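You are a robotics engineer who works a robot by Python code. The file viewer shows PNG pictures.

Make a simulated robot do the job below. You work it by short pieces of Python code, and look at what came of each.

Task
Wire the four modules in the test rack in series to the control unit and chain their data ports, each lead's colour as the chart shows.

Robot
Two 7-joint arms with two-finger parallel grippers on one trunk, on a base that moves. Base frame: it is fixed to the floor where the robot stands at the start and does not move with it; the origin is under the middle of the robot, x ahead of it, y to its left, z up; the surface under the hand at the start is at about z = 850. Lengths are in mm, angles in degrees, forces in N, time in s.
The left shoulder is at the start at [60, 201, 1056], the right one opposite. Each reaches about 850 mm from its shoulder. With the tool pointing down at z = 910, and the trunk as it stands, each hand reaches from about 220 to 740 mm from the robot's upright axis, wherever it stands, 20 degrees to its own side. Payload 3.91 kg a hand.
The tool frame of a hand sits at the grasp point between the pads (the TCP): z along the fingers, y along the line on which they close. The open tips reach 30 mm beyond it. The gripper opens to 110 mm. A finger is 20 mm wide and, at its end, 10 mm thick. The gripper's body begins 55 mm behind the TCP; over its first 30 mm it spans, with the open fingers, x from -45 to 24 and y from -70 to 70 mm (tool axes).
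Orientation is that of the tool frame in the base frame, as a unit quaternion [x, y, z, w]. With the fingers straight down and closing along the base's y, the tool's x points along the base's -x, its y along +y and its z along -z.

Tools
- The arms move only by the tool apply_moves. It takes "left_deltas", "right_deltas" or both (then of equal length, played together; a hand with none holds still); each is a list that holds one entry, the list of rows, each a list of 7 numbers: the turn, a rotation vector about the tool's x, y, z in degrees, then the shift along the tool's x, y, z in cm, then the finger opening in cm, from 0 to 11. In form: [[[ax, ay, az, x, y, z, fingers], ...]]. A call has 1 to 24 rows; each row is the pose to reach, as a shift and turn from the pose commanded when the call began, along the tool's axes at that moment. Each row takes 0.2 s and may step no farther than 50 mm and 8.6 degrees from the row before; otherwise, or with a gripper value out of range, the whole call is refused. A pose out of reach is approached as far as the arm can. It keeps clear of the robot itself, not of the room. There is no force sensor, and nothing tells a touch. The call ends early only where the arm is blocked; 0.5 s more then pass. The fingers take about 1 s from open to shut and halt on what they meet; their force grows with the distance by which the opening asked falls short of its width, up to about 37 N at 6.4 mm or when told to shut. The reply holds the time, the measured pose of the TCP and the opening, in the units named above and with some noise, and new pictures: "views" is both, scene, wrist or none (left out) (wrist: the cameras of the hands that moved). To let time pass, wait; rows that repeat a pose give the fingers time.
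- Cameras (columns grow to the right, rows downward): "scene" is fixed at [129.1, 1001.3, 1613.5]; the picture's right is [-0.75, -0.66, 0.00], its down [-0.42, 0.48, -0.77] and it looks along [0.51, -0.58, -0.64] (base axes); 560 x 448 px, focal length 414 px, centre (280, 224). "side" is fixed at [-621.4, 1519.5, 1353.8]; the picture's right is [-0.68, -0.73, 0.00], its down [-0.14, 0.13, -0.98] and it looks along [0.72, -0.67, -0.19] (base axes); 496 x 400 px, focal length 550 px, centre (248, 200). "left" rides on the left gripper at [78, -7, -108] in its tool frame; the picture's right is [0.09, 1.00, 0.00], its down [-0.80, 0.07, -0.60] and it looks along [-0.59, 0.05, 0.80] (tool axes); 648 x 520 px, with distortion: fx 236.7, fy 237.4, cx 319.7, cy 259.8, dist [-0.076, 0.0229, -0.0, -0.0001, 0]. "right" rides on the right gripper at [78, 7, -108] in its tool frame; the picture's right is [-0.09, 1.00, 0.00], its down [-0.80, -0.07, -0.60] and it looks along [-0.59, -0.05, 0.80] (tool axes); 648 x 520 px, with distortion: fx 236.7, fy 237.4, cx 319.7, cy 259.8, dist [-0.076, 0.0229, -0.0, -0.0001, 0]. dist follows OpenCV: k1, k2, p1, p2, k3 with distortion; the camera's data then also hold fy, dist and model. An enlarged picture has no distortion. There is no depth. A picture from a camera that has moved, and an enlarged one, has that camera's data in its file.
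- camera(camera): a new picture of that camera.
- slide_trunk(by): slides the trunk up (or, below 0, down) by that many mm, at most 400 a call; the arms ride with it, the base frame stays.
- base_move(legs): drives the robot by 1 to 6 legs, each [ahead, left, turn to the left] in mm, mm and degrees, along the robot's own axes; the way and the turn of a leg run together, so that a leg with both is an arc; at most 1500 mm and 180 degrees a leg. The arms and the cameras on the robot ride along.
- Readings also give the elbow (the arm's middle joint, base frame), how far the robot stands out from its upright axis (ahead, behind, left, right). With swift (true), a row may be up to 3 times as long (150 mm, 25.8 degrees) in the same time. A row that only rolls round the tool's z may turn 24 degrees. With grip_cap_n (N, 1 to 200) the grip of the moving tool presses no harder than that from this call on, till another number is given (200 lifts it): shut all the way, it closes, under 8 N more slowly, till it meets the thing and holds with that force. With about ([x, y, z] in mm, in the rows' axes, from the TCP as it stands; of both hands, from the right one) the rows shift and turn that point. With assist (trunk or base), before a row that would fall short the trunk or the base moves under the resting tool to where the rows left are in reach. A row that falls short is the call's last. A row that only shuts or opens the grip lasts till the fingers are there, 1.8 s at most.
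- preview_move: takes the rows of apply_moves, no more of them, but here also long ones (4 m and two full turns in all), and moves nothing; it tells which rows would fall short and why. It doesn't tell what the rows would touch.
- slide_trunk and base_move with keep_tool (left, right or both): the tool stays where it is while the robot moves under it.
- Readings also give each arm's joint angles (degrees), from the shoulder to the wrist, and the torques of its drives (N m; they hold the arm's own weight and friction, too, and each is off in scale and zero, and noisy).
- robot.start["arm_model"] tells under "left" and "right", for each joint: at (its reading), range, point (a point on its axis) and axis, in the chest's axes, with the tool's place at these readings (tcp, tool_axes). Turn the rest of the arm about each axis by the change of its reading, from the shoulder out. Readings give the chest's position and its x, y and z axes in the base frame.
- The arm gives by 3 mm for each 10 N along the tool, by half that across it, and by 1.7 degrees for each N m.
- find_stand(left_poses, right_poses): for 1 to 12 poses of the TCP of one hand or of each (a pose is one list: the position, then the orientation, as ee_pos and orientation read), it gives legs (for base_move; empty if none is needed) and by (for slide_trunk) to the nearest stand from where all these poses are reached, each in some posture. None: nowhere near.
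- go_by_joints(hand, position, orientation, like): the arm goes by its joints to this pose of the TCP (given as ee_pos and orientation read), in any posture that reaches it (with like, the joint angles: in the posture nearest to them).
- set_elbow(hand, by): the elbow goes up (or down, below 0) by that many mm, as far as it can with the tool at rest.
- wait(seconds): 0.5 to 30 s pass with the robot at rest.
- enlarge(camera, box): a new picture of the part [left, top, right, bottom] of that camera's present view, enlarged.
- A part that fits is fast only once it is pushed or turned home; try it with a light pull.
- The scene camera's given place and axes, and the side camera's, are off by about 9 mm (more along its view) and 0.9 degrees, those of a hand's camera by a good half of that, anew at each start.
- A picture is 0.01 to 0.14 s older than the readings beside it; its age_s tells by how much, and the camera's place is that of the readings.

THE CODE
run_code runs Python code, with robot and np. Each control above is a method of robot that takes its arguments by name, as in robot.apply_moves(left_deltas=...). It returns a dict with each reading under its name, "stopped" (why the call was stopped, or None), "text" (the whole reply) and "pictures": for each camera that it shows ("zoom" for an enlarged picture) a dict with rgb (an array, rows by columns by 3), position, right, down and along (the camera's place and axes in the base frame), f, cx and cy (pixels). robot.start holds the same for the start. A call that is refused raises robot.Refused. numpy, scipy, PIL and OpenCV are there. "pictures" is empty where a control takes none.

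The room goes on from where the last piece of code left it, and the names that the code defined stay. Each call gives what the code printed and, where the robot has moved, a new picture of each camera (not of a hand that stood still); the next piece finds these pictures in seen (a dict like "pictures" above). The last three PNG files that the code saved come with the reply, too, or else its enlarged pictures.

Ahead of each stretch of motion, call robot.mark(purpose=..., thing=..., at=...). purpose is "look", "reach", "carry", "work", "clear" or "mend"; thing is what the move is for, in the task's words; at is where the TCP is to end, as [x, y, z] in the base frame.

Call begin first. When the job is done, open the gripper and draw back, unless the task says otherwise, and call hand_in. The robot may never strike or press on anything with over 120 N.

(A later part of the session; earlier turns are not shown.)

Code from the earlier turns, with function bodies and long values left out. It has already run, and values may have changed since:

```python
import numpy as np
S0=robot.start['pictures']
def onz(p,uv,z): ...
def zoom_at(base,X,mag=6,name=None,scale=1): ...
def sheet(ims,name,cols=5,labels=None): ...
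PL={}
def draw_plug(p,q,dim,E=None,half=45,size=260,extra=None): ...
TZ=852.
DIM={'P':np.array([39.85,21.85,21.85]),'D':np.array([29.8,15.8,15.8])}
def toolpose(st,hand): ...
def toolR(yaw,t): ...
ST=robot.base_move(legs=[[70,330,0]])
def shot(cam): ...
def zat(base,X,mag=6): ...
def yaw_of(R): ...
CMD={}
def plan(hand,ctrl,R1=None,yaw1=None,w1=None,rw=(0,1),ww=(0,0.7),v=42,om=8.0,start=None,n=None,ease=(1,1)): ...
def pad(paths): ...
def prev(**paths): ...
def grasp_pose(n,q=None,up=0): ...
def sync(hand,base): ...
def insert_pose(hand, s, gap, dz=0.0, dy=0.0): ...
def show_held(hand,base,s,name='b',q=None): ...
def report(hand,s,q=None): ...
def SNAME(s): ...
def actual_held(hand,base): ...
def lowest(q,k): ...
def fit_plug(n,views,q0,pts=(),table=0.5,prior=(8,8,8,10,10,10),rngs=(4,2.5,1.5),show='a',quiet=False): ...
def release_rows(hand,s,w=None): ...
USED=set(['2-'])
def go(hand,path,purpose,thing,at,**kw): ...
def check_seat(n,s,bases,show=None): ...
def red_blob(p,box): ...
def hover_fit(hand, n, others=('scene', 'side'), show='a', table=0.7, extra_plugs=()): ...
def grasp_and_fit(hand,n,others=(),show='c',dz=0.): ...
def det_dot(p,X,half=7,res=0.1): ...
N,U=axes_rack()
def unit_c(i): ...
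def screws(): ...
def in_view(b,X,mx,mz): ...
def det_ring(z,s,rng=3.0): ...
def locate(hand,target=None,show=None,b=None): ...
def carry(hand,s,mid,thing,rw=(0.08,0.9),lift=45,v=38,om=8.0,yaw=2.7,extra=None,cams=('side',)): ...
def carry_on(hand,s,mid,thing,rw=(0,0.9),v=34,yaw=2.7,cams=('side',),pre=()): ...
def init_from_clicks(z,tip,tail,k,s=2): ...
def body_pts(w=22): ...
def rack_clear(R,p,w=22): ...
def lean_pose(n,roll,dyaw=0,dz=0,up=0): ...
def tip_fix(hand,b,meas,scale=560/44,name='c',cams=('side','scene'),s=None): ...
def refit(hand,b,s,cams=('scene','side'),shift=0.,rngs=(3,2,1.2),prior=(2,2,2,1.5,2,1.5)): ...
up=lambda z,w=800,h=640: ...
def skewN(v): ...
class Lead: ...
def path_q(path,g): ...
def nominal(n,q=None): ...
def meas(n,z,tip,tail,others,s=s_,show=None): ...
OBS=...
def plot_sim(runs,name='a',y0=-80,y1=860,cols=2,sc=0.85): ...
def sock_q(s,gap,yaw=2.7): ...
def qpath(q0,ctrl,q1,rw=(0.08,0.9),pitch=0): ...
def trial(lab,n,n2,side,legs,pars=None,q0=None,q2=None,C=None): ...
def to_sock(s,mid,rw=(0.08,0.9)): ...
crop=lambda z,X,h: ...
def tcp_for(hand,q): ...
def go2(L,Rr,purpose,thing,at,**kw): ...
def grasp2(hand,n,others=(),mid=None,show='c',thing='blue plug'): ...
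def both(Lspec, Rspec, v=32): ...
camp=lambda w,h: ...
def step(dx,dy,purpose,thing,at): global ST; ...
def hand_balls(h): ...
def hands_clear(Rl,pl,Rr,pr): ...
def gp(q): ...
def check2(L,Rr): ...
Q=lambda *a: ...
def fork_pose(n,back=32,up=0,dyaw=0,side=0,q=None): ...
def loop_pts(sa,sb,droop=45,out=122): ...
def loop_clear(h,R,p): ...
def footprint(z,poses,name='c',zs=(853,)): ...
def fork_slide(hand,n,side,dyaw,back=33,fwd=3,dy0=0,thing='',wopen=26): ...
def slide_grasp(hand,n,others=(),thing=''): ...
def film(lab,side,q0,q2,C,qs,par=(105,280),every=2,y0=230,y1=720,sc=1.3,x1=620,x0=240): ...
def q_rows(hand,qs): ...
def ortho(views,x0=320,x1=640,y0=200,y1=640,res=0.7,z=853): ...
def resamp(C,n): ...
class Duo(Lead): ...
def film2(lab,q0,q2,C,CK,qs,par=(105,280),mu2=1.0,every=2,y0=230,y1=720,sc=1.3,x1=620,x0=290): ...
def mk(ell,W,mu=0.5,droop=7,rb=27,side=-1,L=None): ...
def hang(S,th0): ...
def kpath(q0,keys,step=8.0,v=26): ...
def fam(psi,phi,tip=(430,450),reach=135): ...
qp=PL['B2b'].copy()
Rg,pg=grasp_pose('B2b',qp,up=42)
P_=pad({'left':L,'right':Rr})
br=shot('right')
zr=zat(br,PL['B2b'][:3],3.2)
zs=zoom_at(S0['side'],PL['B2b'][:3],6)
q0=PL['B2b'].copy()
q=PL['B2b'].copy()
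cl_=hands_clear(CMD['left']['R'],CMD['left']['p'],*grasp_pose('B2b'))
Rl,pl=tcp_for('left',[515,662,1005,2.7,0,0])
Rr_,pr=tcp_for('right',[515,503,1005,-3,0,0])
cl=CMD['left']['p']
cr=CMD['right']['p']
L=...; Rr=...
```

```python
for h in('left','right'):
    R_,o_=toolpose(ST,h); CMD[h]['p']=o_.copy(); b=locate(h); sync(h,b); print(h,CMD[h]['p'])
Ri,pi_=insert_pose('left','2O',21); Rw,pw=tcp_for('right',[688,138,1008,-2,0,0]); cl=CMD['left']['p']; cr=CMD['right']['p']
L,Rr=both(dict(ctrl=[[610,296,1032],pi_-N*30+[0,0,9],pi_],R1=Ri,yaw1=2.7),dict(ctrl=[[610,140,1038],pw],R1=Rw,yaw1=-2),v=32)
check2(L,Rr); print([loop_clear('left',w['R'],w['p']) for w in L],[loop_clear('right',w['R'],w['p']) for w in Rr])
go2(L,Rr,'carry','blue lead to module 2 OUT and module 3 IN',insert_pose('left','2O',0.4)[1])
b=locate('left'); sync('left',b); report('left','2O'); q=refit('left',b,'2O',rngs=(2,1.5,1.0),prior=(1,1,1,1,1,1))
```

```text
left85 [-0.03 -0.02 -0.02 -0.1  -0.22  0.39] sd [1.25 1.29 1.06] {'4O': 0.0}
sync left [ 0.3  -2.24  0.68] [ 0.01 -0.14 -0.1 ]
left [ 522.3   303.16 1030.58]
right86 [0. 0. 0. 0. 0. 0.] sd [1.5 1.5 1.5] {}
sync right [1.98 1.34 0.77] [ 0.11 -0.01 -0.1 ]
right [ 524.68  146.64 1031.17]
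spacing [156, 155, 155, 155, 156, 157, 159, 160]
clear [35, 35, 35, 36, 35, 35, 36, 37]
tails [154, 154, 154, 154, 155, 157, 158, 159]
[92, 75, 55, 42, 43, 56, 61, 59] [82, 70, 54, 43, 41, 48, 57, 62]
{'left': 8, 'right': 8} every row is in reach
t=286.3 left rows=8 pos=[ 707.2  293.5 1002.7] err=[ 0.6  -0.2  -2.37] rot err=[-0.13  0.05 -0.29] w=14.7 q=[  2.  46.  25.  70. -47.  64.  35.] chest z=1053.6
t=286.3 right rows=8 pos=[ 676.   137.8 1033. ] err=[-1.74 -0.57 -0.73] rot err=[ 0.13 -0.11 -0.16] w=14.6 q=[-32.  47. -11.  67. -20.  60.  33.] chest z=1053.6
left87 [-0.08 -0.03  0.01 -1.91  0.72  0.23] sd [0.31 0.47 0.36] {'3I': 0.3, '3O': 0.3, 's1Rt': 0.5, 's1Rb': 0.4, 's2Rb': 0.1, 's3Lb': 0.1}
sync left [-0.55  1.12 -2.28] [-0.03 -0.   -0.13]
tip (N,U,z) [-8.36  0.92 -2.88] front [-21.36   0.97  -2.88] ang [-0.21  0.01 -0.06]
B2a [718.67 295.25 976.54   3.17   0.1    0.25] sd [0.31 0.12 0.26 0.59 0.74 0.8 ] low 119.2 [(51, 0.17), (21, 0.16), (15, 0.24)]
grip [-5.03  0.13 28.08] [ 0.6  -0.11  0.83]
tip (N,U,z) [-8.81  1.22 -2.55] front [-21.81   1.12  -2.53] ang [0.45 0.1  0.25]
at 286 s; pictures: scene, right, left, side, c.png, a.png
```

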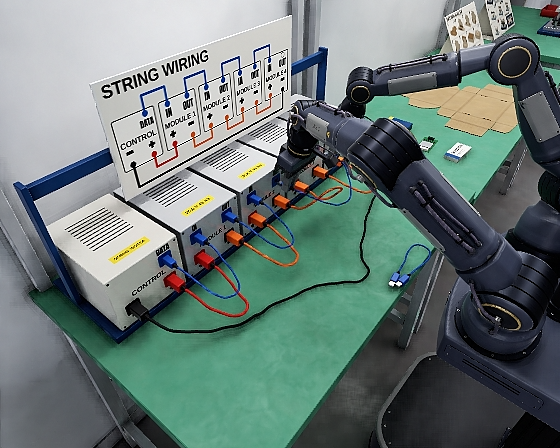

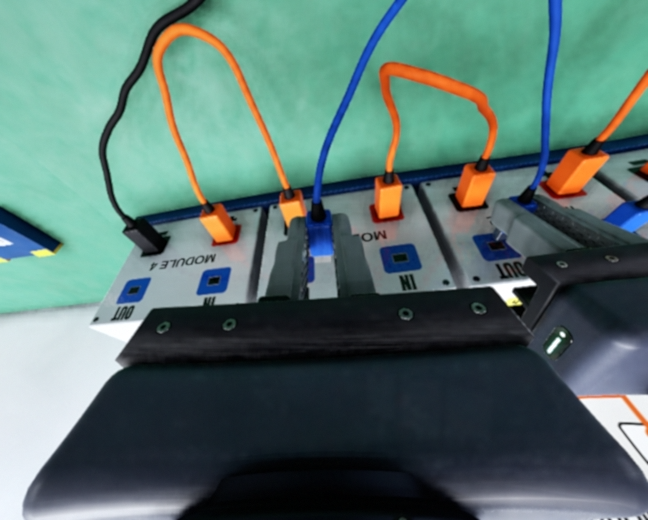

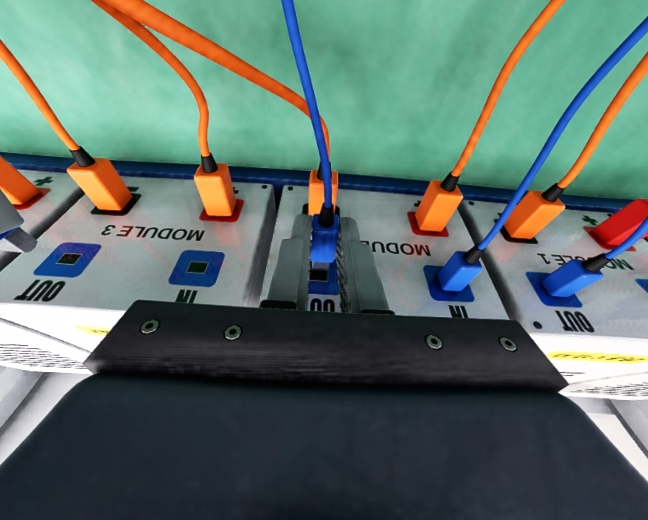

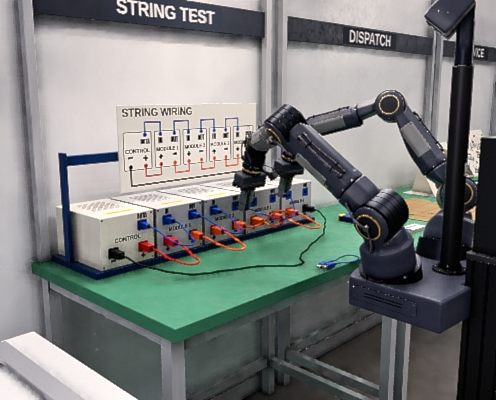

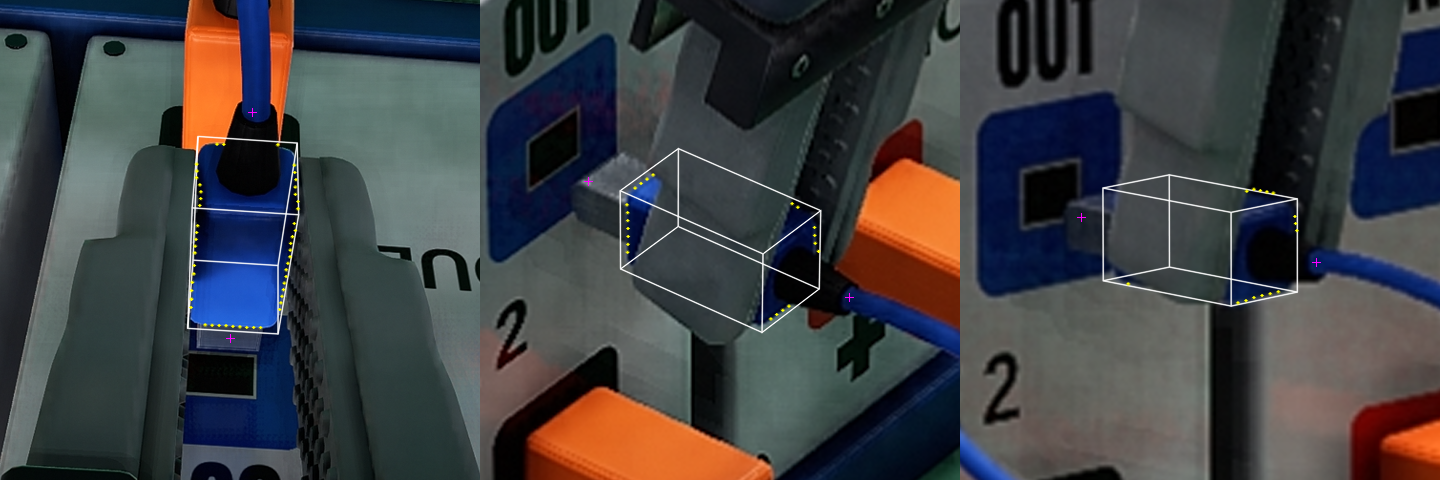

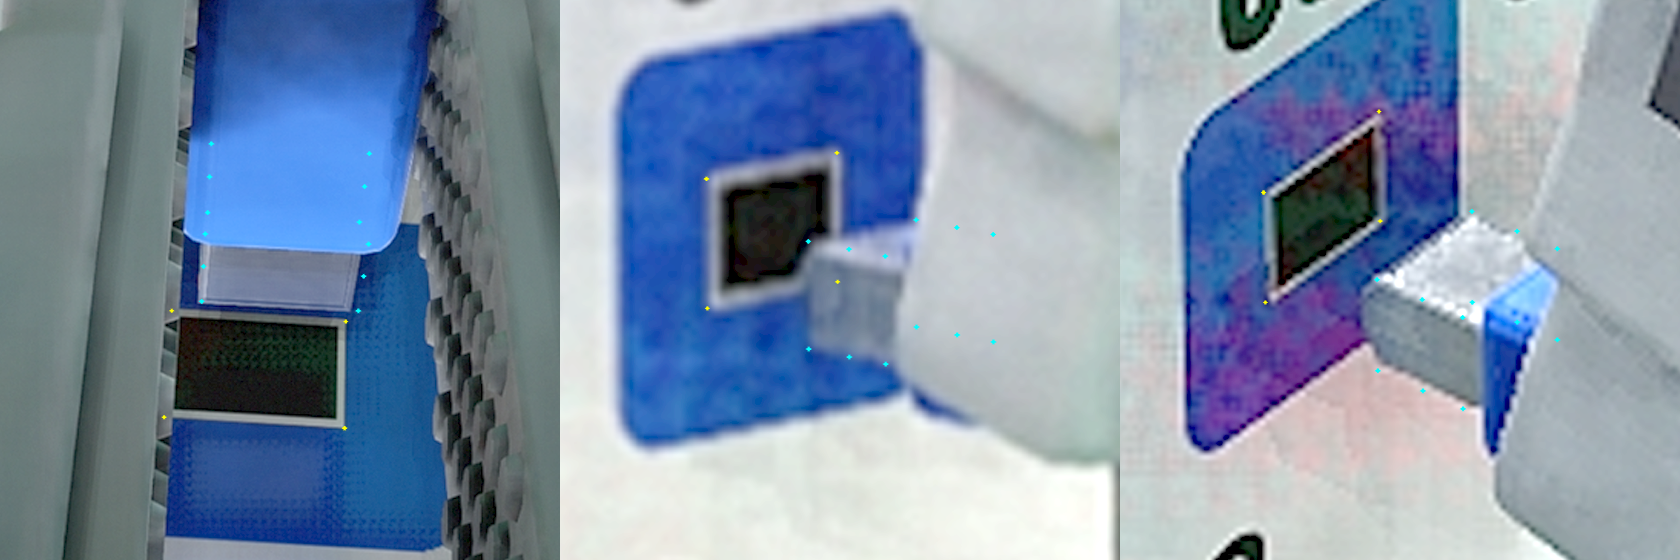

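```python
def insertD(hand,s,over=10,pull=2.5,dz=0,dy=0,gaps=(18.5,15,12,8,3,-3)):
    path=[]
    for g in list(gaps)+[-over,-over,-3,pull]:
        R,p=insert_pose(hand,s,g,dz,dy); path.append(dict(R=R,p=p,w=0,yaw=yaw_of(R)))
    go(hand,path,'work','push the plug home in '+SNAME(s),insert_pose(hand,s,0.4)[1],blend=0); USED.add(s)
    b=locate(hand); q=actual_held(hand,b); report(hand,s,q); show_held(hand,b,s,q=q); return b
b=insertD('left','2O',dy=0.3)
zs=zoom_at(S0['scene'],[370,230,857],6,'a',2)
```

```text
{'left': 10} every row is in reach
t=288.6 left rows=10 pos=[ 728.3  295.3 1003.9] err=[ 2.84  0.11 -0.77] rot err=[0.38 0.28 0.51] w=14.7 q=[  0.  50.  25.  63. -47.  66.  32.] chest z=1053.8
left88 [-0.01 -0.02  0.01 -0.96  0.55 -0.14] sd [0.33 0.54 0.34] {'3I': 0.1, 's1Rt': 0.2, 's1Rb': 0.4, 's2Lt': 0.3, 's2Rb': 0.1, 's3Lb': 0.1}
tool vs cmd (N,U,z) [ 2.51 -0.3   0.11] [0.26 0.08 0.5 ]
tip (N,U,z) [12.98  0.47  0.06] front [-0.02  0.36  0.08] ang [0.5  0.07 0.27]
at 289 s; pictures: scene, left, side, b.png, a.png
```

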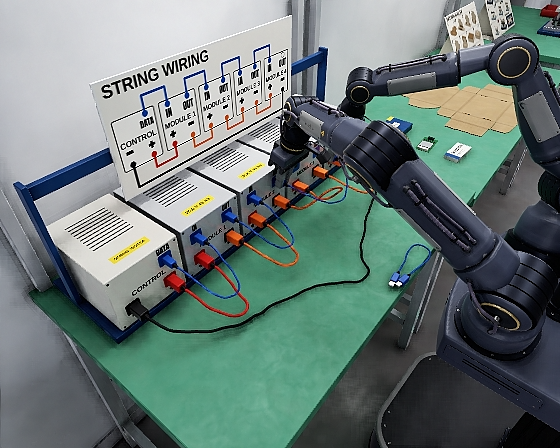

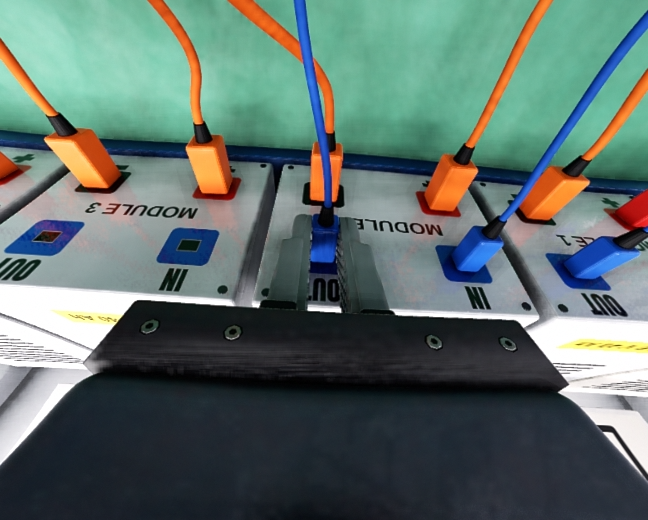

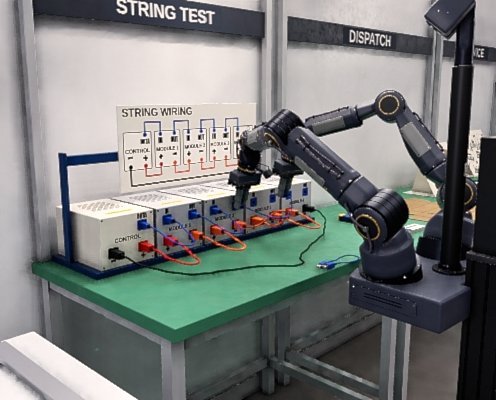

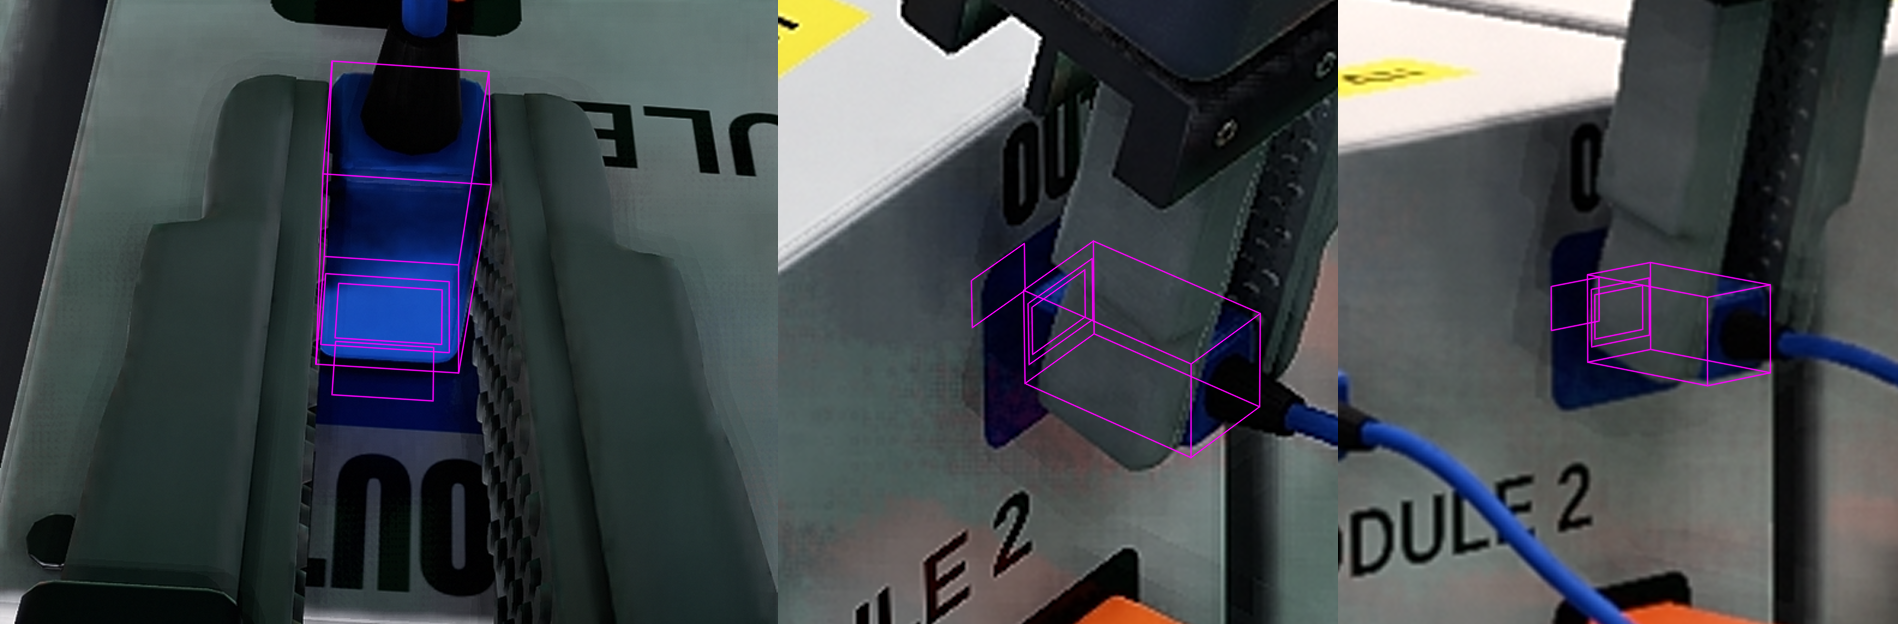

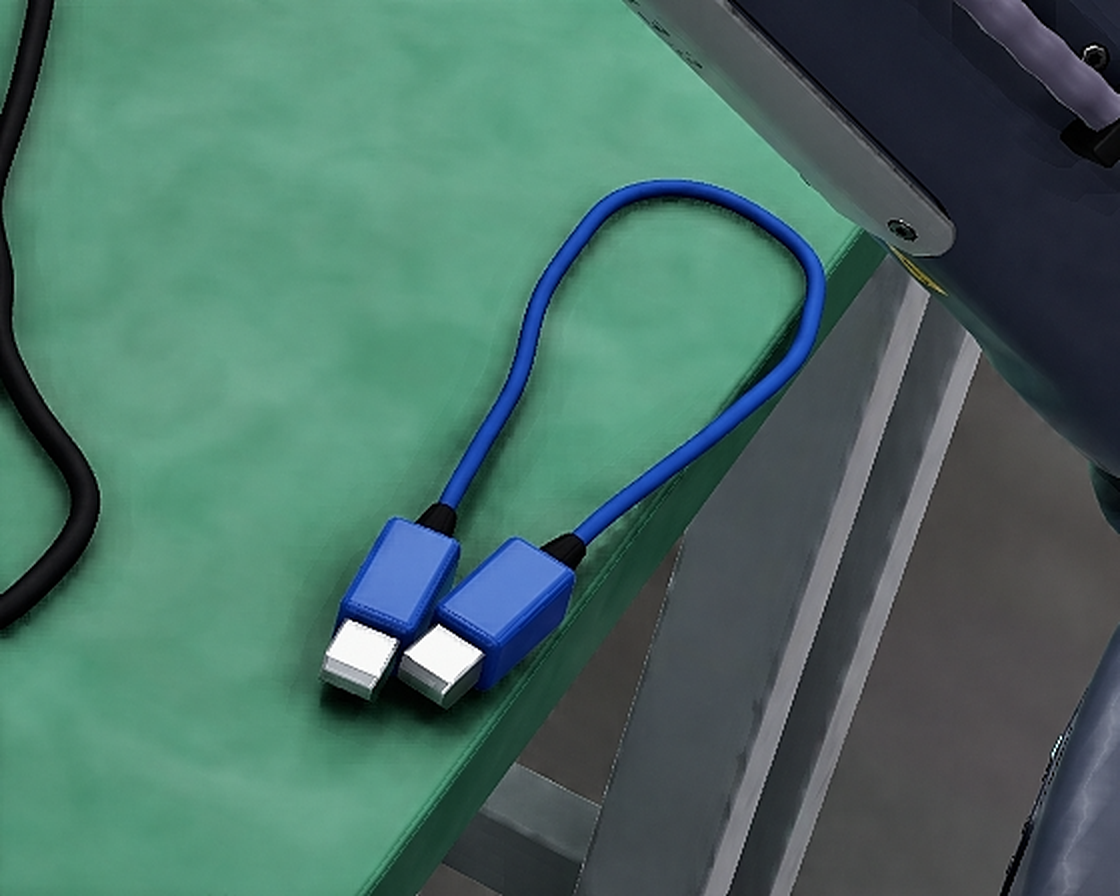

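```python
PL['B3a']=fit_plug('B3a',[zs,zoom_at(S0['side'],PL['B3a'][:3],6)],PL['B3a'],prior=(2,2,1,2,2,2),rngs=(2,1.2),show=None)
PL['B3b']=fit_plug('B3b',[zs,zoom_at(S0['side'],PL['B3b'][:3],6)],PL['B3b'],prior=(2,2,1,2,2,2),rngs=(2,1.2),show=None)
C5=[onz(zs,np.array(uv)/2,z_) for uv,z_ in (((445,505),857),((490,435),854),((525,360),852),((545,285),852),((610,205),852),((690,188),852),((790,238),852),((815,320),851),((760,390),851),((670,465),854),((580,540),857))]
E_=[onz(zs,np.array(uv)/2,TZ) for uv in ((360,895),(600,565),(865,230))]; print(np.round(C5)[:,:2].tolist(),np.round(E_))
OBS['K']=[(690,772),(650,745),(605,685),(561,621),(546,539),(522,470),(505,425),(482,397),(445,365),(430,335),(437,305),(461,288),(486,265),(520,207),(563,119),(590,20),(660,-60),(720,-86)]
qa=PL['B3a'].copy(); qb=PL['B3b'].copy(); qa[4:]=0; qb[4:]=0
qa2=qa.copy(); qa2[0]+=24; qa2[1]+=2; qa2[3]=88; C5s=[p+np.array([24,0,0])*max(0,1-i/4) for i,p in enumerate(C5)]
def multi(lab,side,q0,q2,C,qs,sets_):
    outs=[]
    for p in sets_:
        S=mk(*p,side=side); S.start(q0,q2,C); o=S.move(qs,step=6); outs.append(o); f=o[-1][2]
        a,b_=(qs[-1],f) if side<0 else (f,qs[-1])
        print(lab,len(qs),p,f.round(),'min x',round(min(x[2][0] for x in o),1),'max roll',round(max(abs(x[2][5]) for x in o)),'min dist',round(min(np.linalg.norm(x[0][:2]-x[2][:2]) for x in o)),'clear',hands_clear(*gp(a),*gp(b_)))
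    return lab,outs
sets=[(85,800,0.4),(105,600,0.4),(105,280,0.9),(105,150,0.9)]
runs=[multi('A right first',+1,qa2,qb,C5s,kpath(qa2,[(408,285,878,82),(455,232,884,60),(484,165,886,35),(490,110,886,18)]),sets),
      multi('A2',+1,qa2,qb,C5s,kpath(qa2,[(412,295,878,84),(470,270,886,68),(520,215,888,48),(535,150,888,30)]),sets),
      multi('B left first',-1,qb,qa2,C5s[::-1],kpath(qb,[(354,296,876,80),(365,365,884,55),(400,440,886,25),(430,490,886,10)]),sets)]
plot_sim(runs,y0=20,y1=560,cols=3,sc=1.0)
rel=release_rows('left','2O'); c=rel[-1]
for nm,(Rg,pg) in (('B3b',grasp_pose('B3b')),('fork',fork_pose('B3a'))):
    pth=plan('left',[c['p']-c['R'][:,2]*50,[560,330,1050],pg+[0,0,60],pg],Rg,90,20,rw=(0.2,0.9),start=c,v=45); r=prev(left=pth)
```

```text
B3a [374.33 290.3  857.15  98.68   0.32   0.4 ] sd [0.28 0.6  0.26 0.98 1.03 1.56] low -0.2 [(42, 0.11), (26, 0.07)]
B3b [356.11 281.13 857.41  85.03   0.56  -0.87] sd [0.18 0.45 0.25 1.04 1.04 1.45] low -0.1 [(47, 0.07), (34, 0.09)]
[[379.0, 261.0], [383.0, 234.0], [389.0, 207.0], [397.0, 183.0], [399.0, 151.0], [388.0, 134.0], [364.0, 134.0], [348.0, 154.0], [347.0, 181.0], [351.0, 217.0], [354.0, 252.0]] [[343. 357. 849.]
 [349. 248. 849.]
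 [353. 118. 849.]]
A right first 11 (85, 800, 0.4) [375. 271. 857.  80.  -0.  -0.] min x 356.1 max roll 0 min dist 47 clear 33
A right first 11 (105, 600, 0.4) [365. 275. 857.  84.  -0.  -0.] min x 356.0 max roll 0 min dist 47 clear 38
A right first 11 (105, 280, 0.9) [357. 279. 857.  89.  -0.  -1.] min x 355.9 max roll 1 min dist 47 clear 42
A right first 11 (105, 150, 0.9) [360. 273. 857.  87.  -0.  -1.] min x 355.6 max roll 1 min dist 47 clear 37
A2 11 (85, 800, 0.4) [376. 283. 857.  94.  -0.  -0.] min x 356.1 max roll 0 min dist 49 clear 40
A2 11 (105, 600, 0.4) [368. 282. 857. 102.  -0.  -1.] min x 356.0 max roll 1 min dist 49 clear 39
A2 11 (105, 280, 0.9) [358. 283. 857. 106.  -0.  -1.] min x 355.7 max roll 1 min dist 49 clear 44
A2 11 (105, 150, 0.9) [361. 283. 857. 105.  -0.  -2.] min x 354.2 max roll 2 min dist 50 clear 42
B left first 12 (85, 800, 0.4) [411. 311. 857. -33.  -0.   0.] min x 399.0 max roll 0 min dist 44 clear 33
B left first 12 (105, 600, 0.4) [414. 314. 857. -40.  -0.   0.] min x 399.0 max roll 1 min dist 44 clear 23
B left first 12 (105, 280, 0.9) [417. 314. 857. -37.  -0.   1.] min x 399.1 max roll 1 min dist 44 clear 27
B left first 12 (105, 150, 0.9) [425. 322. 857. -35.  -0.   1.] min x 399.1 max roll 2 min dist 44 clear 21
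{'left': 16} every row is in reach
{'left': 17} every row is in reach
at 289 s; pictures: scene, side, a.png
```

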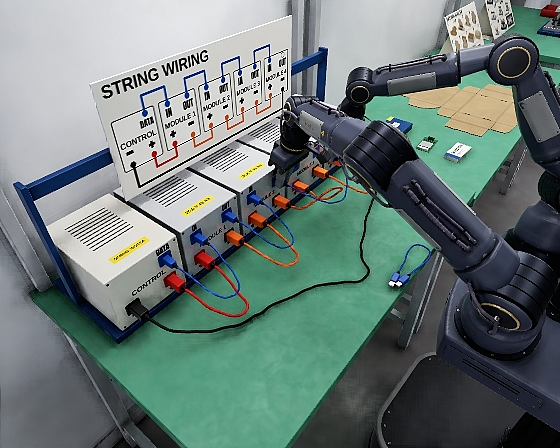

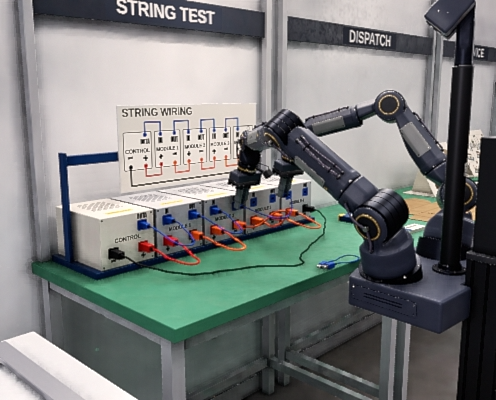

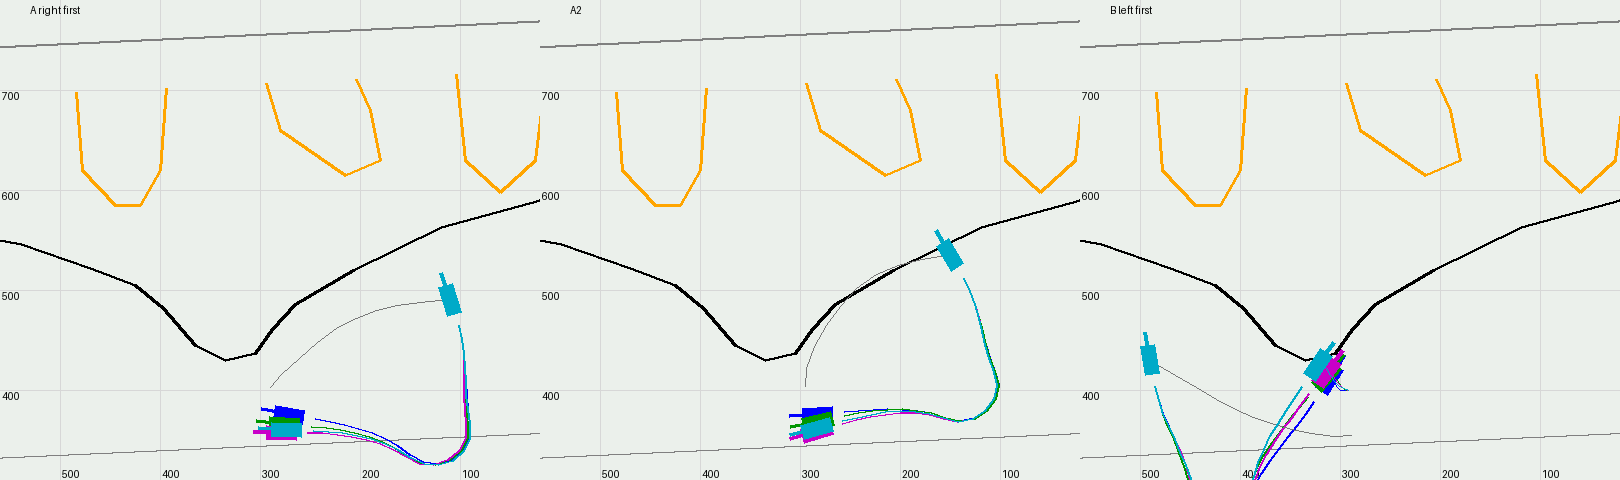

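```python
rel=release_rows('left','2O'); c=rel[-1]
L=rel+plan('left',[c['p']-c['R'][:,2]*50,[620,345,1066],[490,420,1030],[392,445,975]],toolR(72,16),72,32,rw=(0.3,1.0),start=c,v=40)
b=locate('right'); sync('right',b)
Ri,pi_=insert_pose('right','3I',21)
Rr=[dict(CMD['right'])]*7+plan('right',[pi_-N*30+[0,-14,26],pi_-N*18+[0,0,5],pi_],Ri,2.7,v=20)
P_=pad({'left':L,'right':Rr}); print(len(L),len(Rr),[hands_clear(a['R'],a['p'],b_['R'],b_['p']) for a,b_ in zip(P_['left'],P_['right'])],[loop_clear('right',w['R'],w['p']) for w in Rr[7:]])
go2(L,Rr,'carry','other plug of the blue lead to module 3 IN; the left hand draws back',insert_pose('right','3I',0.4)[1])
PL['B2a']=check_seat('B2a','2O',[S0['scene'],S0['side']])
b=locate('right'); sync('right',b); report('right','3I'); q=refit('right',b,'3I',rngs=(1.5,1.0),prior=(1,1,1,1,1,1))
```

```text
right89 [-0.02  0.08 -0.02 -1.28 -0.7  -0.71] sd [0.4  0.53 0.4 ] {'3I': 0.2, '4I': 0.1, '4O': 0.1, 's2Rt': 0.3, 's2Rb': 0.2, 's3Lt': 0.2, 's3Lb': 0.2, 's3Rb': 0.0, 's4Lb': 0.1}
sync right [ 0.58 -0.78 -2.78] [ 0.04 -0.14 -0.23]
16 14 [40, 40, 41, 49, 65, 85, 108, 123, 131, 133, 139, 153, 174, 198, 217, 225] [59, 57, 59, 56, 54, 55, 57]
{'left': 16, 'right': 16} every row is in reach
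t=293.2 left rows=16 pos=[391.5 444.4 978.2] err=[-0.5 -0.6  3.2] rot err=[0.15 0.17 0.29] w=31.8 q=[ 10.   1.  14. 132. -46.  54. 105.] chest z=1053.5
t=293.2 right rows=16 pos=[ 711.1  205.4 1009. ] err=[-2.43  1.5   4.22] rot err=[-0.04 -0.11  0.42] w=14.6 q=[-32.  61.  -9.  50. -18.  65.  30.] chest z=1053.5
2O offset from seated (N,U,z) [0.28 0.06 0.31] angles [-0.15  0.46 -2.24] inliers 63
right90 [ 0.01  0.06 -0.04 -0.86 -0.69 -1.8 ] sd [0.47 0.53 0.45] {'3O': 0.3, '4I': 0.3, 's2Rb': 0.2, 's3Lb': 0.1, 's4Lt': 0.5, 's4Lb': 0.1}
sync right [-1.76  0.85  2.36] [-0.04  0.02  0.34]
tip (N,U,z) [-10.31   1.61   3.42] front [-23.31   1.51   3.41] ang [ 0.45 -0.01 -0.05]
B2b [721.67 205.58 982.47   3.1    0.27   0.06] sd [0.27 0.14 0.24 0.64 0.73 0.87] low 125.1 [(54, 0.22), (22, 0.24), (18, 0.18)]
grip [-2.97 -0.06 27.63] [0.15 0.38 0.07]
tip (N,U,z) [-10.07   1.49   3.29] front [-23.06   1.41   3.35] ang [0.38 0.27 0.06]
at 293 s; pictures: scene, right, left, side, c.png, a.png
```

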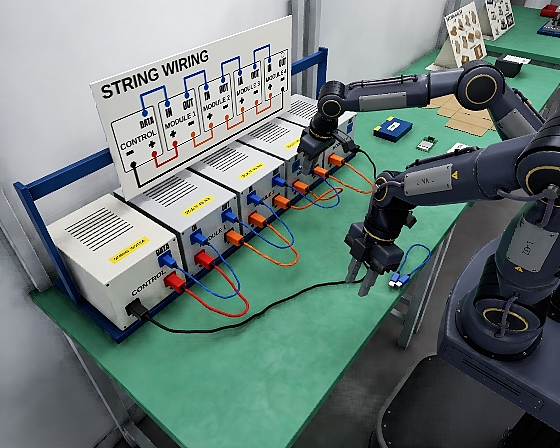

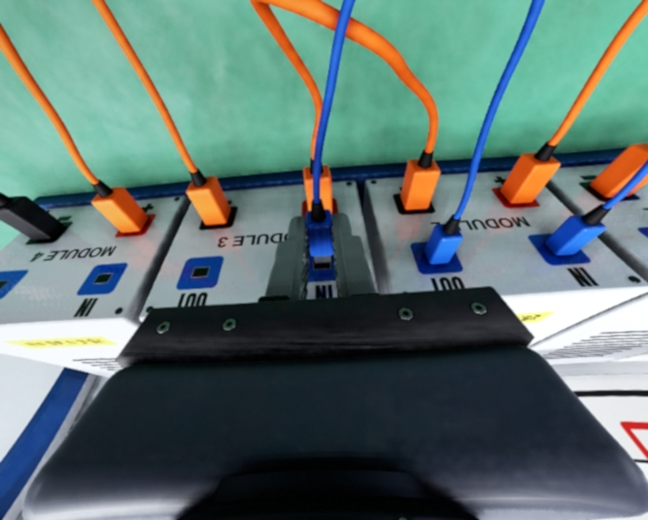

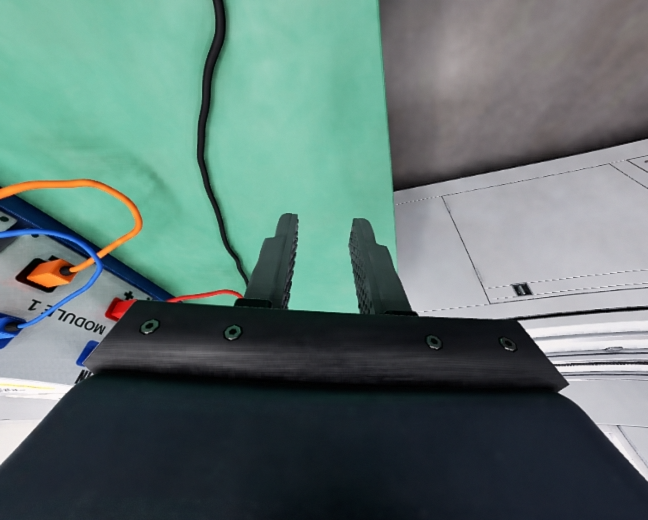

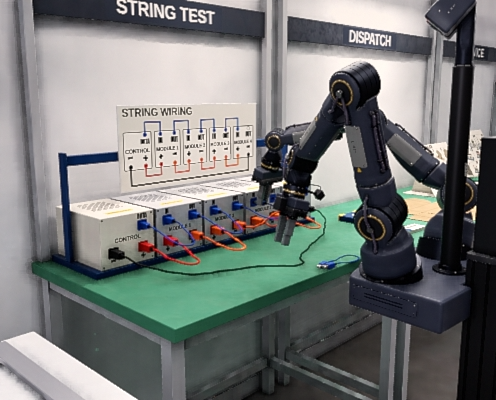

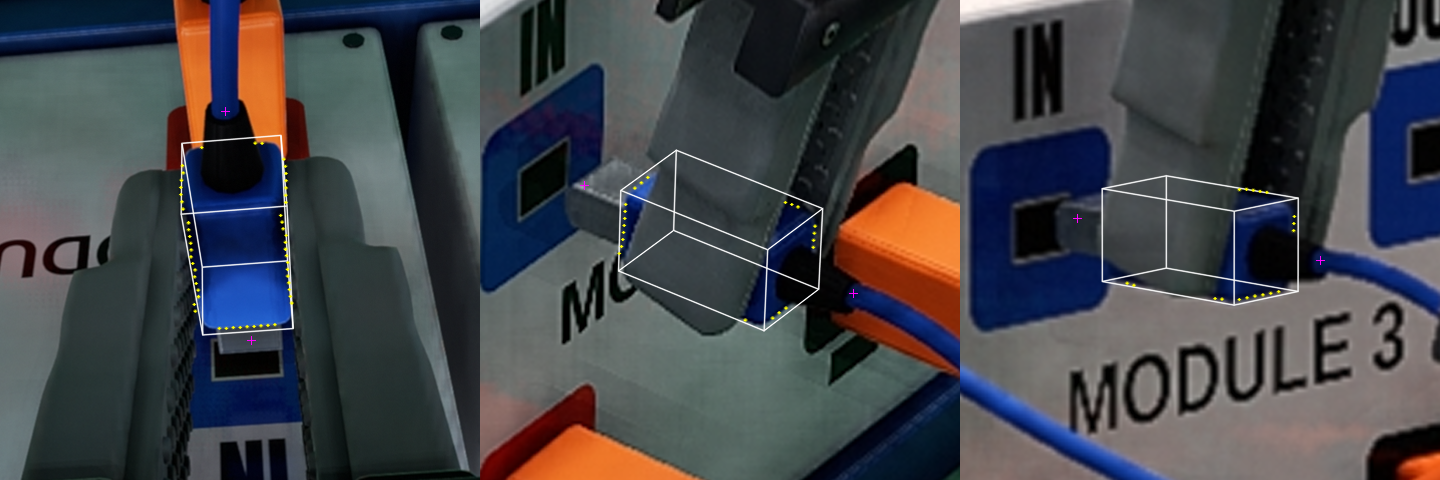

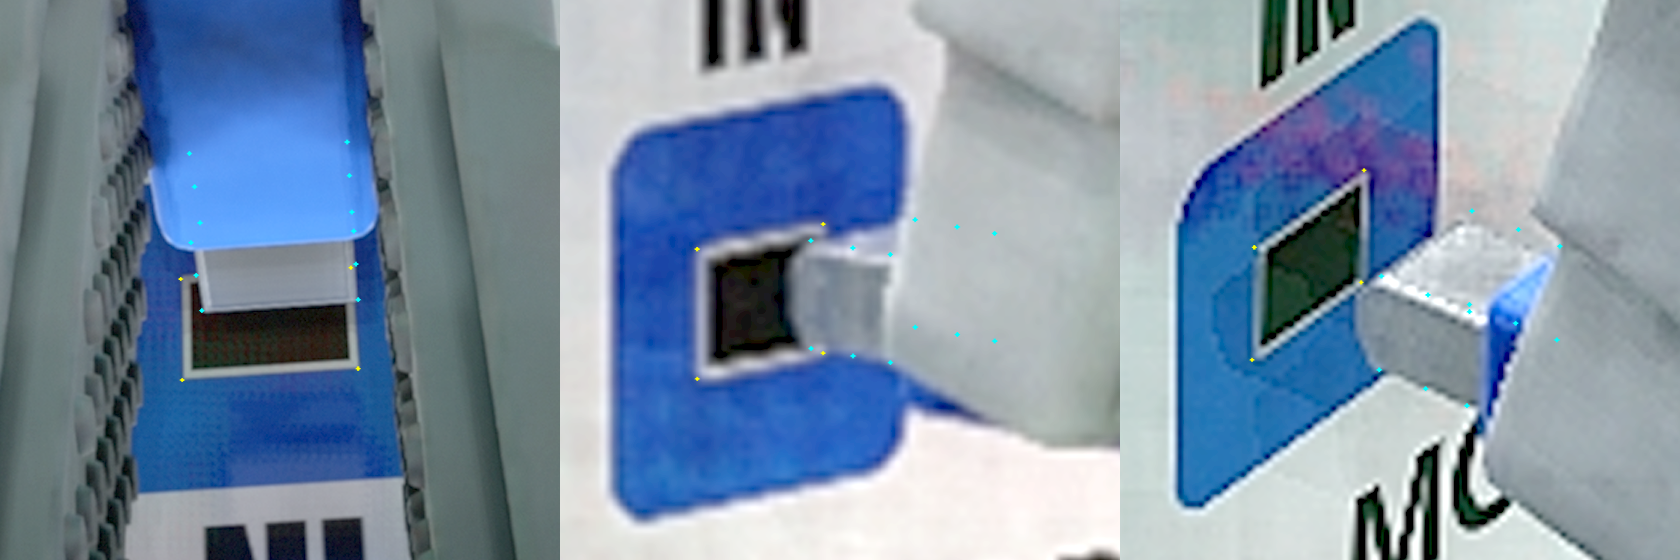

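```python
b=insertD('right','3I',dz=0.25,gaps=(20,17,14.5,12,8,3,-3))
```

```text
{'right': 11} every row is in reach
t=295.8 right rows=11 pos=[ 734.2  204.3 1004. ] err=[ 2.56 -0.58 -0.97] rot err=[ 0.11 -0.05  0.01] w=14.6 q=[-31.  65.  -8.  42. -18.  68.  28.] chest z=1052.9
right91 [ 0.    0.1   0.02 -2.1   0.32 -0.64] sd [0.37 0.44 0.34] {'3O': 0.2, '4I': 0.5, 's2Rt': 0.5, 's2Rb': 0.3, 's3Lb': 0.3, 's3Rt': 0.2, 's4Lt': 0.4, 's4Lb': 0.3}
tool vs cmd (N,U,z) [ 2.22 -0.06 -0.14] [ 0.14 -0.04 -0.03]
tip (N,U,z) [12.74 -0.02  0.14] front [-0.26 -0.01  0.13] ang [-0.03 -0.05  0.14]
at 296 s; pictures: scene, right, side, b.png
```

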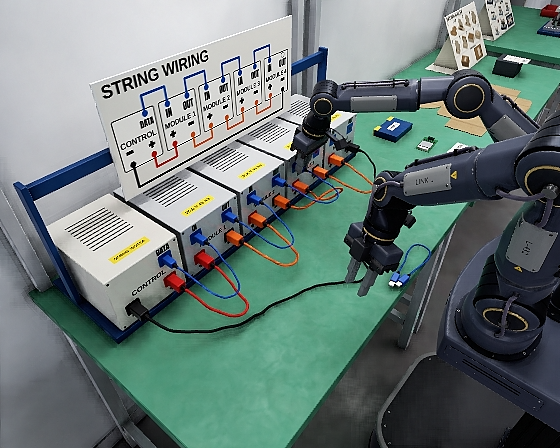

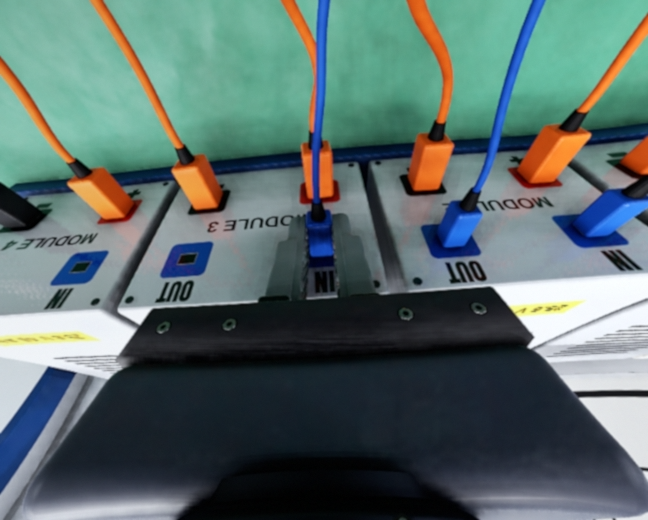

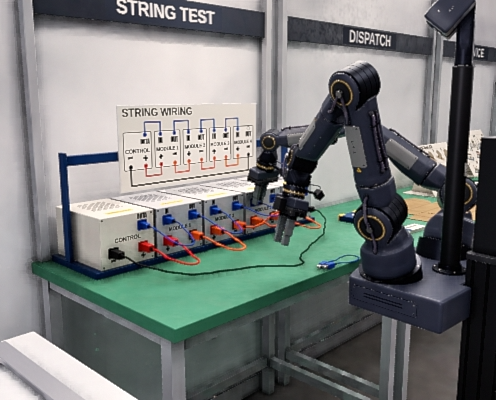

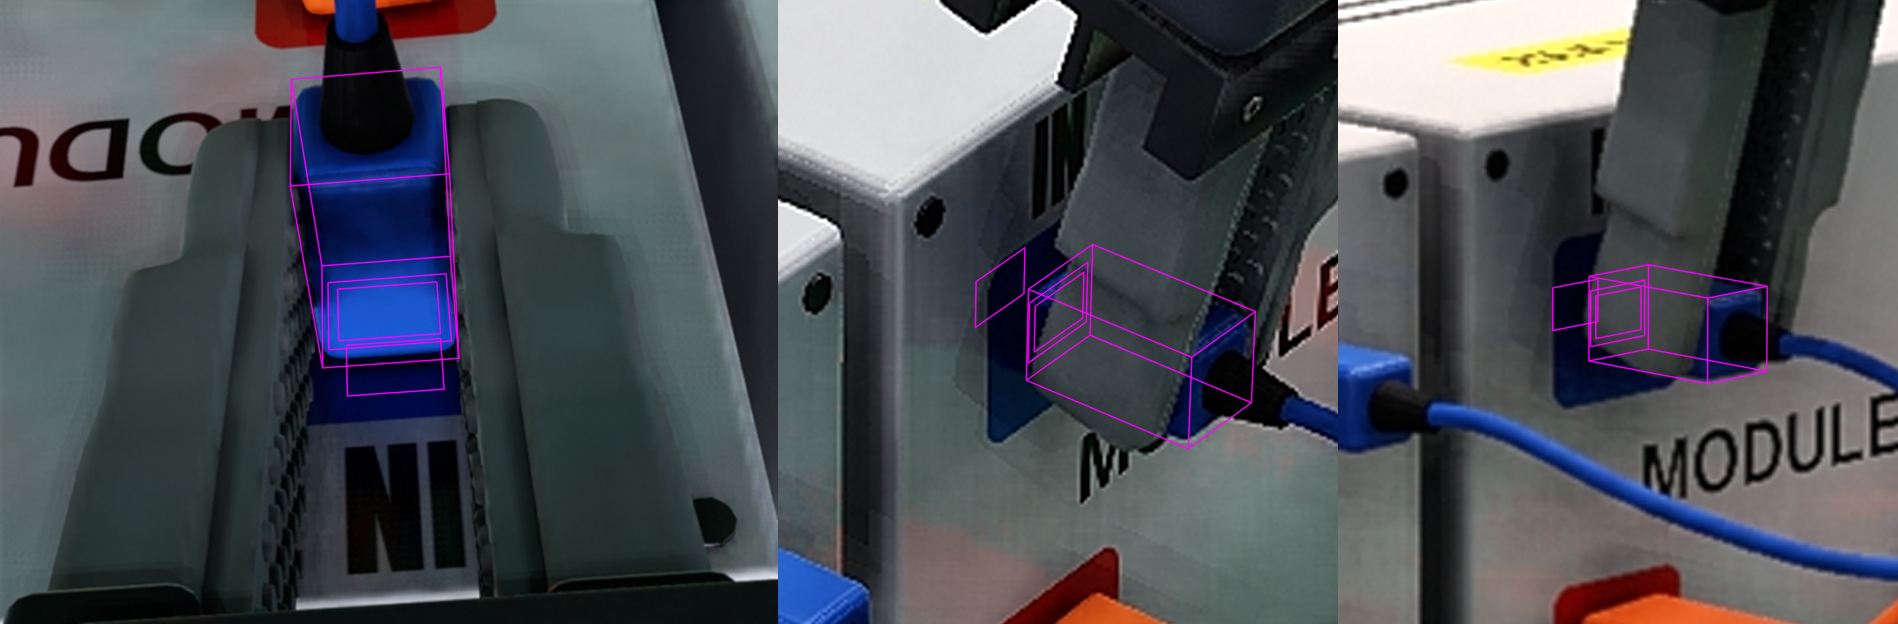

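```python
rel=release_rows('right','3I'); c=rel[-1]; Rf,pf=fork_pose('B3a',back=36,up=36)
Rr=rel+plan('right',[c['p']-c['R'][:,2]*52,[620,200,1068],[480,215,1020],pf+[8,-2,30],pf],Rf,98.7,9,rw=(0.2,0.95),ww=(0.3,0.8),start=c,v=40)
print(len(Rr),[hands_clear(CMD['left']['R'],CMD['left']['p'],w['R'],w['p']) for w in Rr])
go('right',Rr,'reach','blue lead for module 3 OUT to module 4 IN',fork_pose('B3a',back=36)[1])
PL['B2b']=check_seat('B2b','3I',[S0['scene'],S0['side']])
b=hover_fit('right','B3a',others=('scene','side'))
za_=zat(b,PL['B3a'][:3]+[5,-22,0],3)
qe=PL['B3a'].copy(); qe[:2]+=[26,2]; qe[3]-=9
footprint(za_,[(*fork_pose('B3a',back=36),9.8),(*fork_pose('B3a',back=34,dyaw=-9,side=-21),6),(*grasp_pose('B3a',qe),26)])
```

```text
19 [239, 239, 235, 222, 197, 184, 176, 161, 151, 139, 127, 109, 93, 80, 70, 66, 66, 66, 68]
{'right': 19} every row is in reach
t=300.3 right rows=19 pos=[379.6 243.  919.5] err=[-1.84 -0.74  0.51] rot err=[ 0.2   0.37 -0.12] w=8.6 q=[-29.  41.  18. 116. -25.  32. -33.] chest z=1053.8
3I offset from seated (N,U,z) [-0.06  0.08  0.16] angles [-0.36  0.28  0.1 ] inliers 68
B3a [374.62 289.71 856.88  99.05   0.08  -0.91] sd [0.27 0.54 0.28 1.01 1.21 1.94] low -0.5 [(47, 0.14), (24, 0.05)]
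sync right [ 0.74 -0.31  0.12] [-0.02  0.09 -0.07]
B3a [374.47 289.96 856.98  98.21   0.11  -0.49] sd [0.23 0.49 0.23 0.76 0.97 1.39] low -0.4 hand edges 31 0.11
at 300 s; pictures: scene, right, side, a.png, c.png
```

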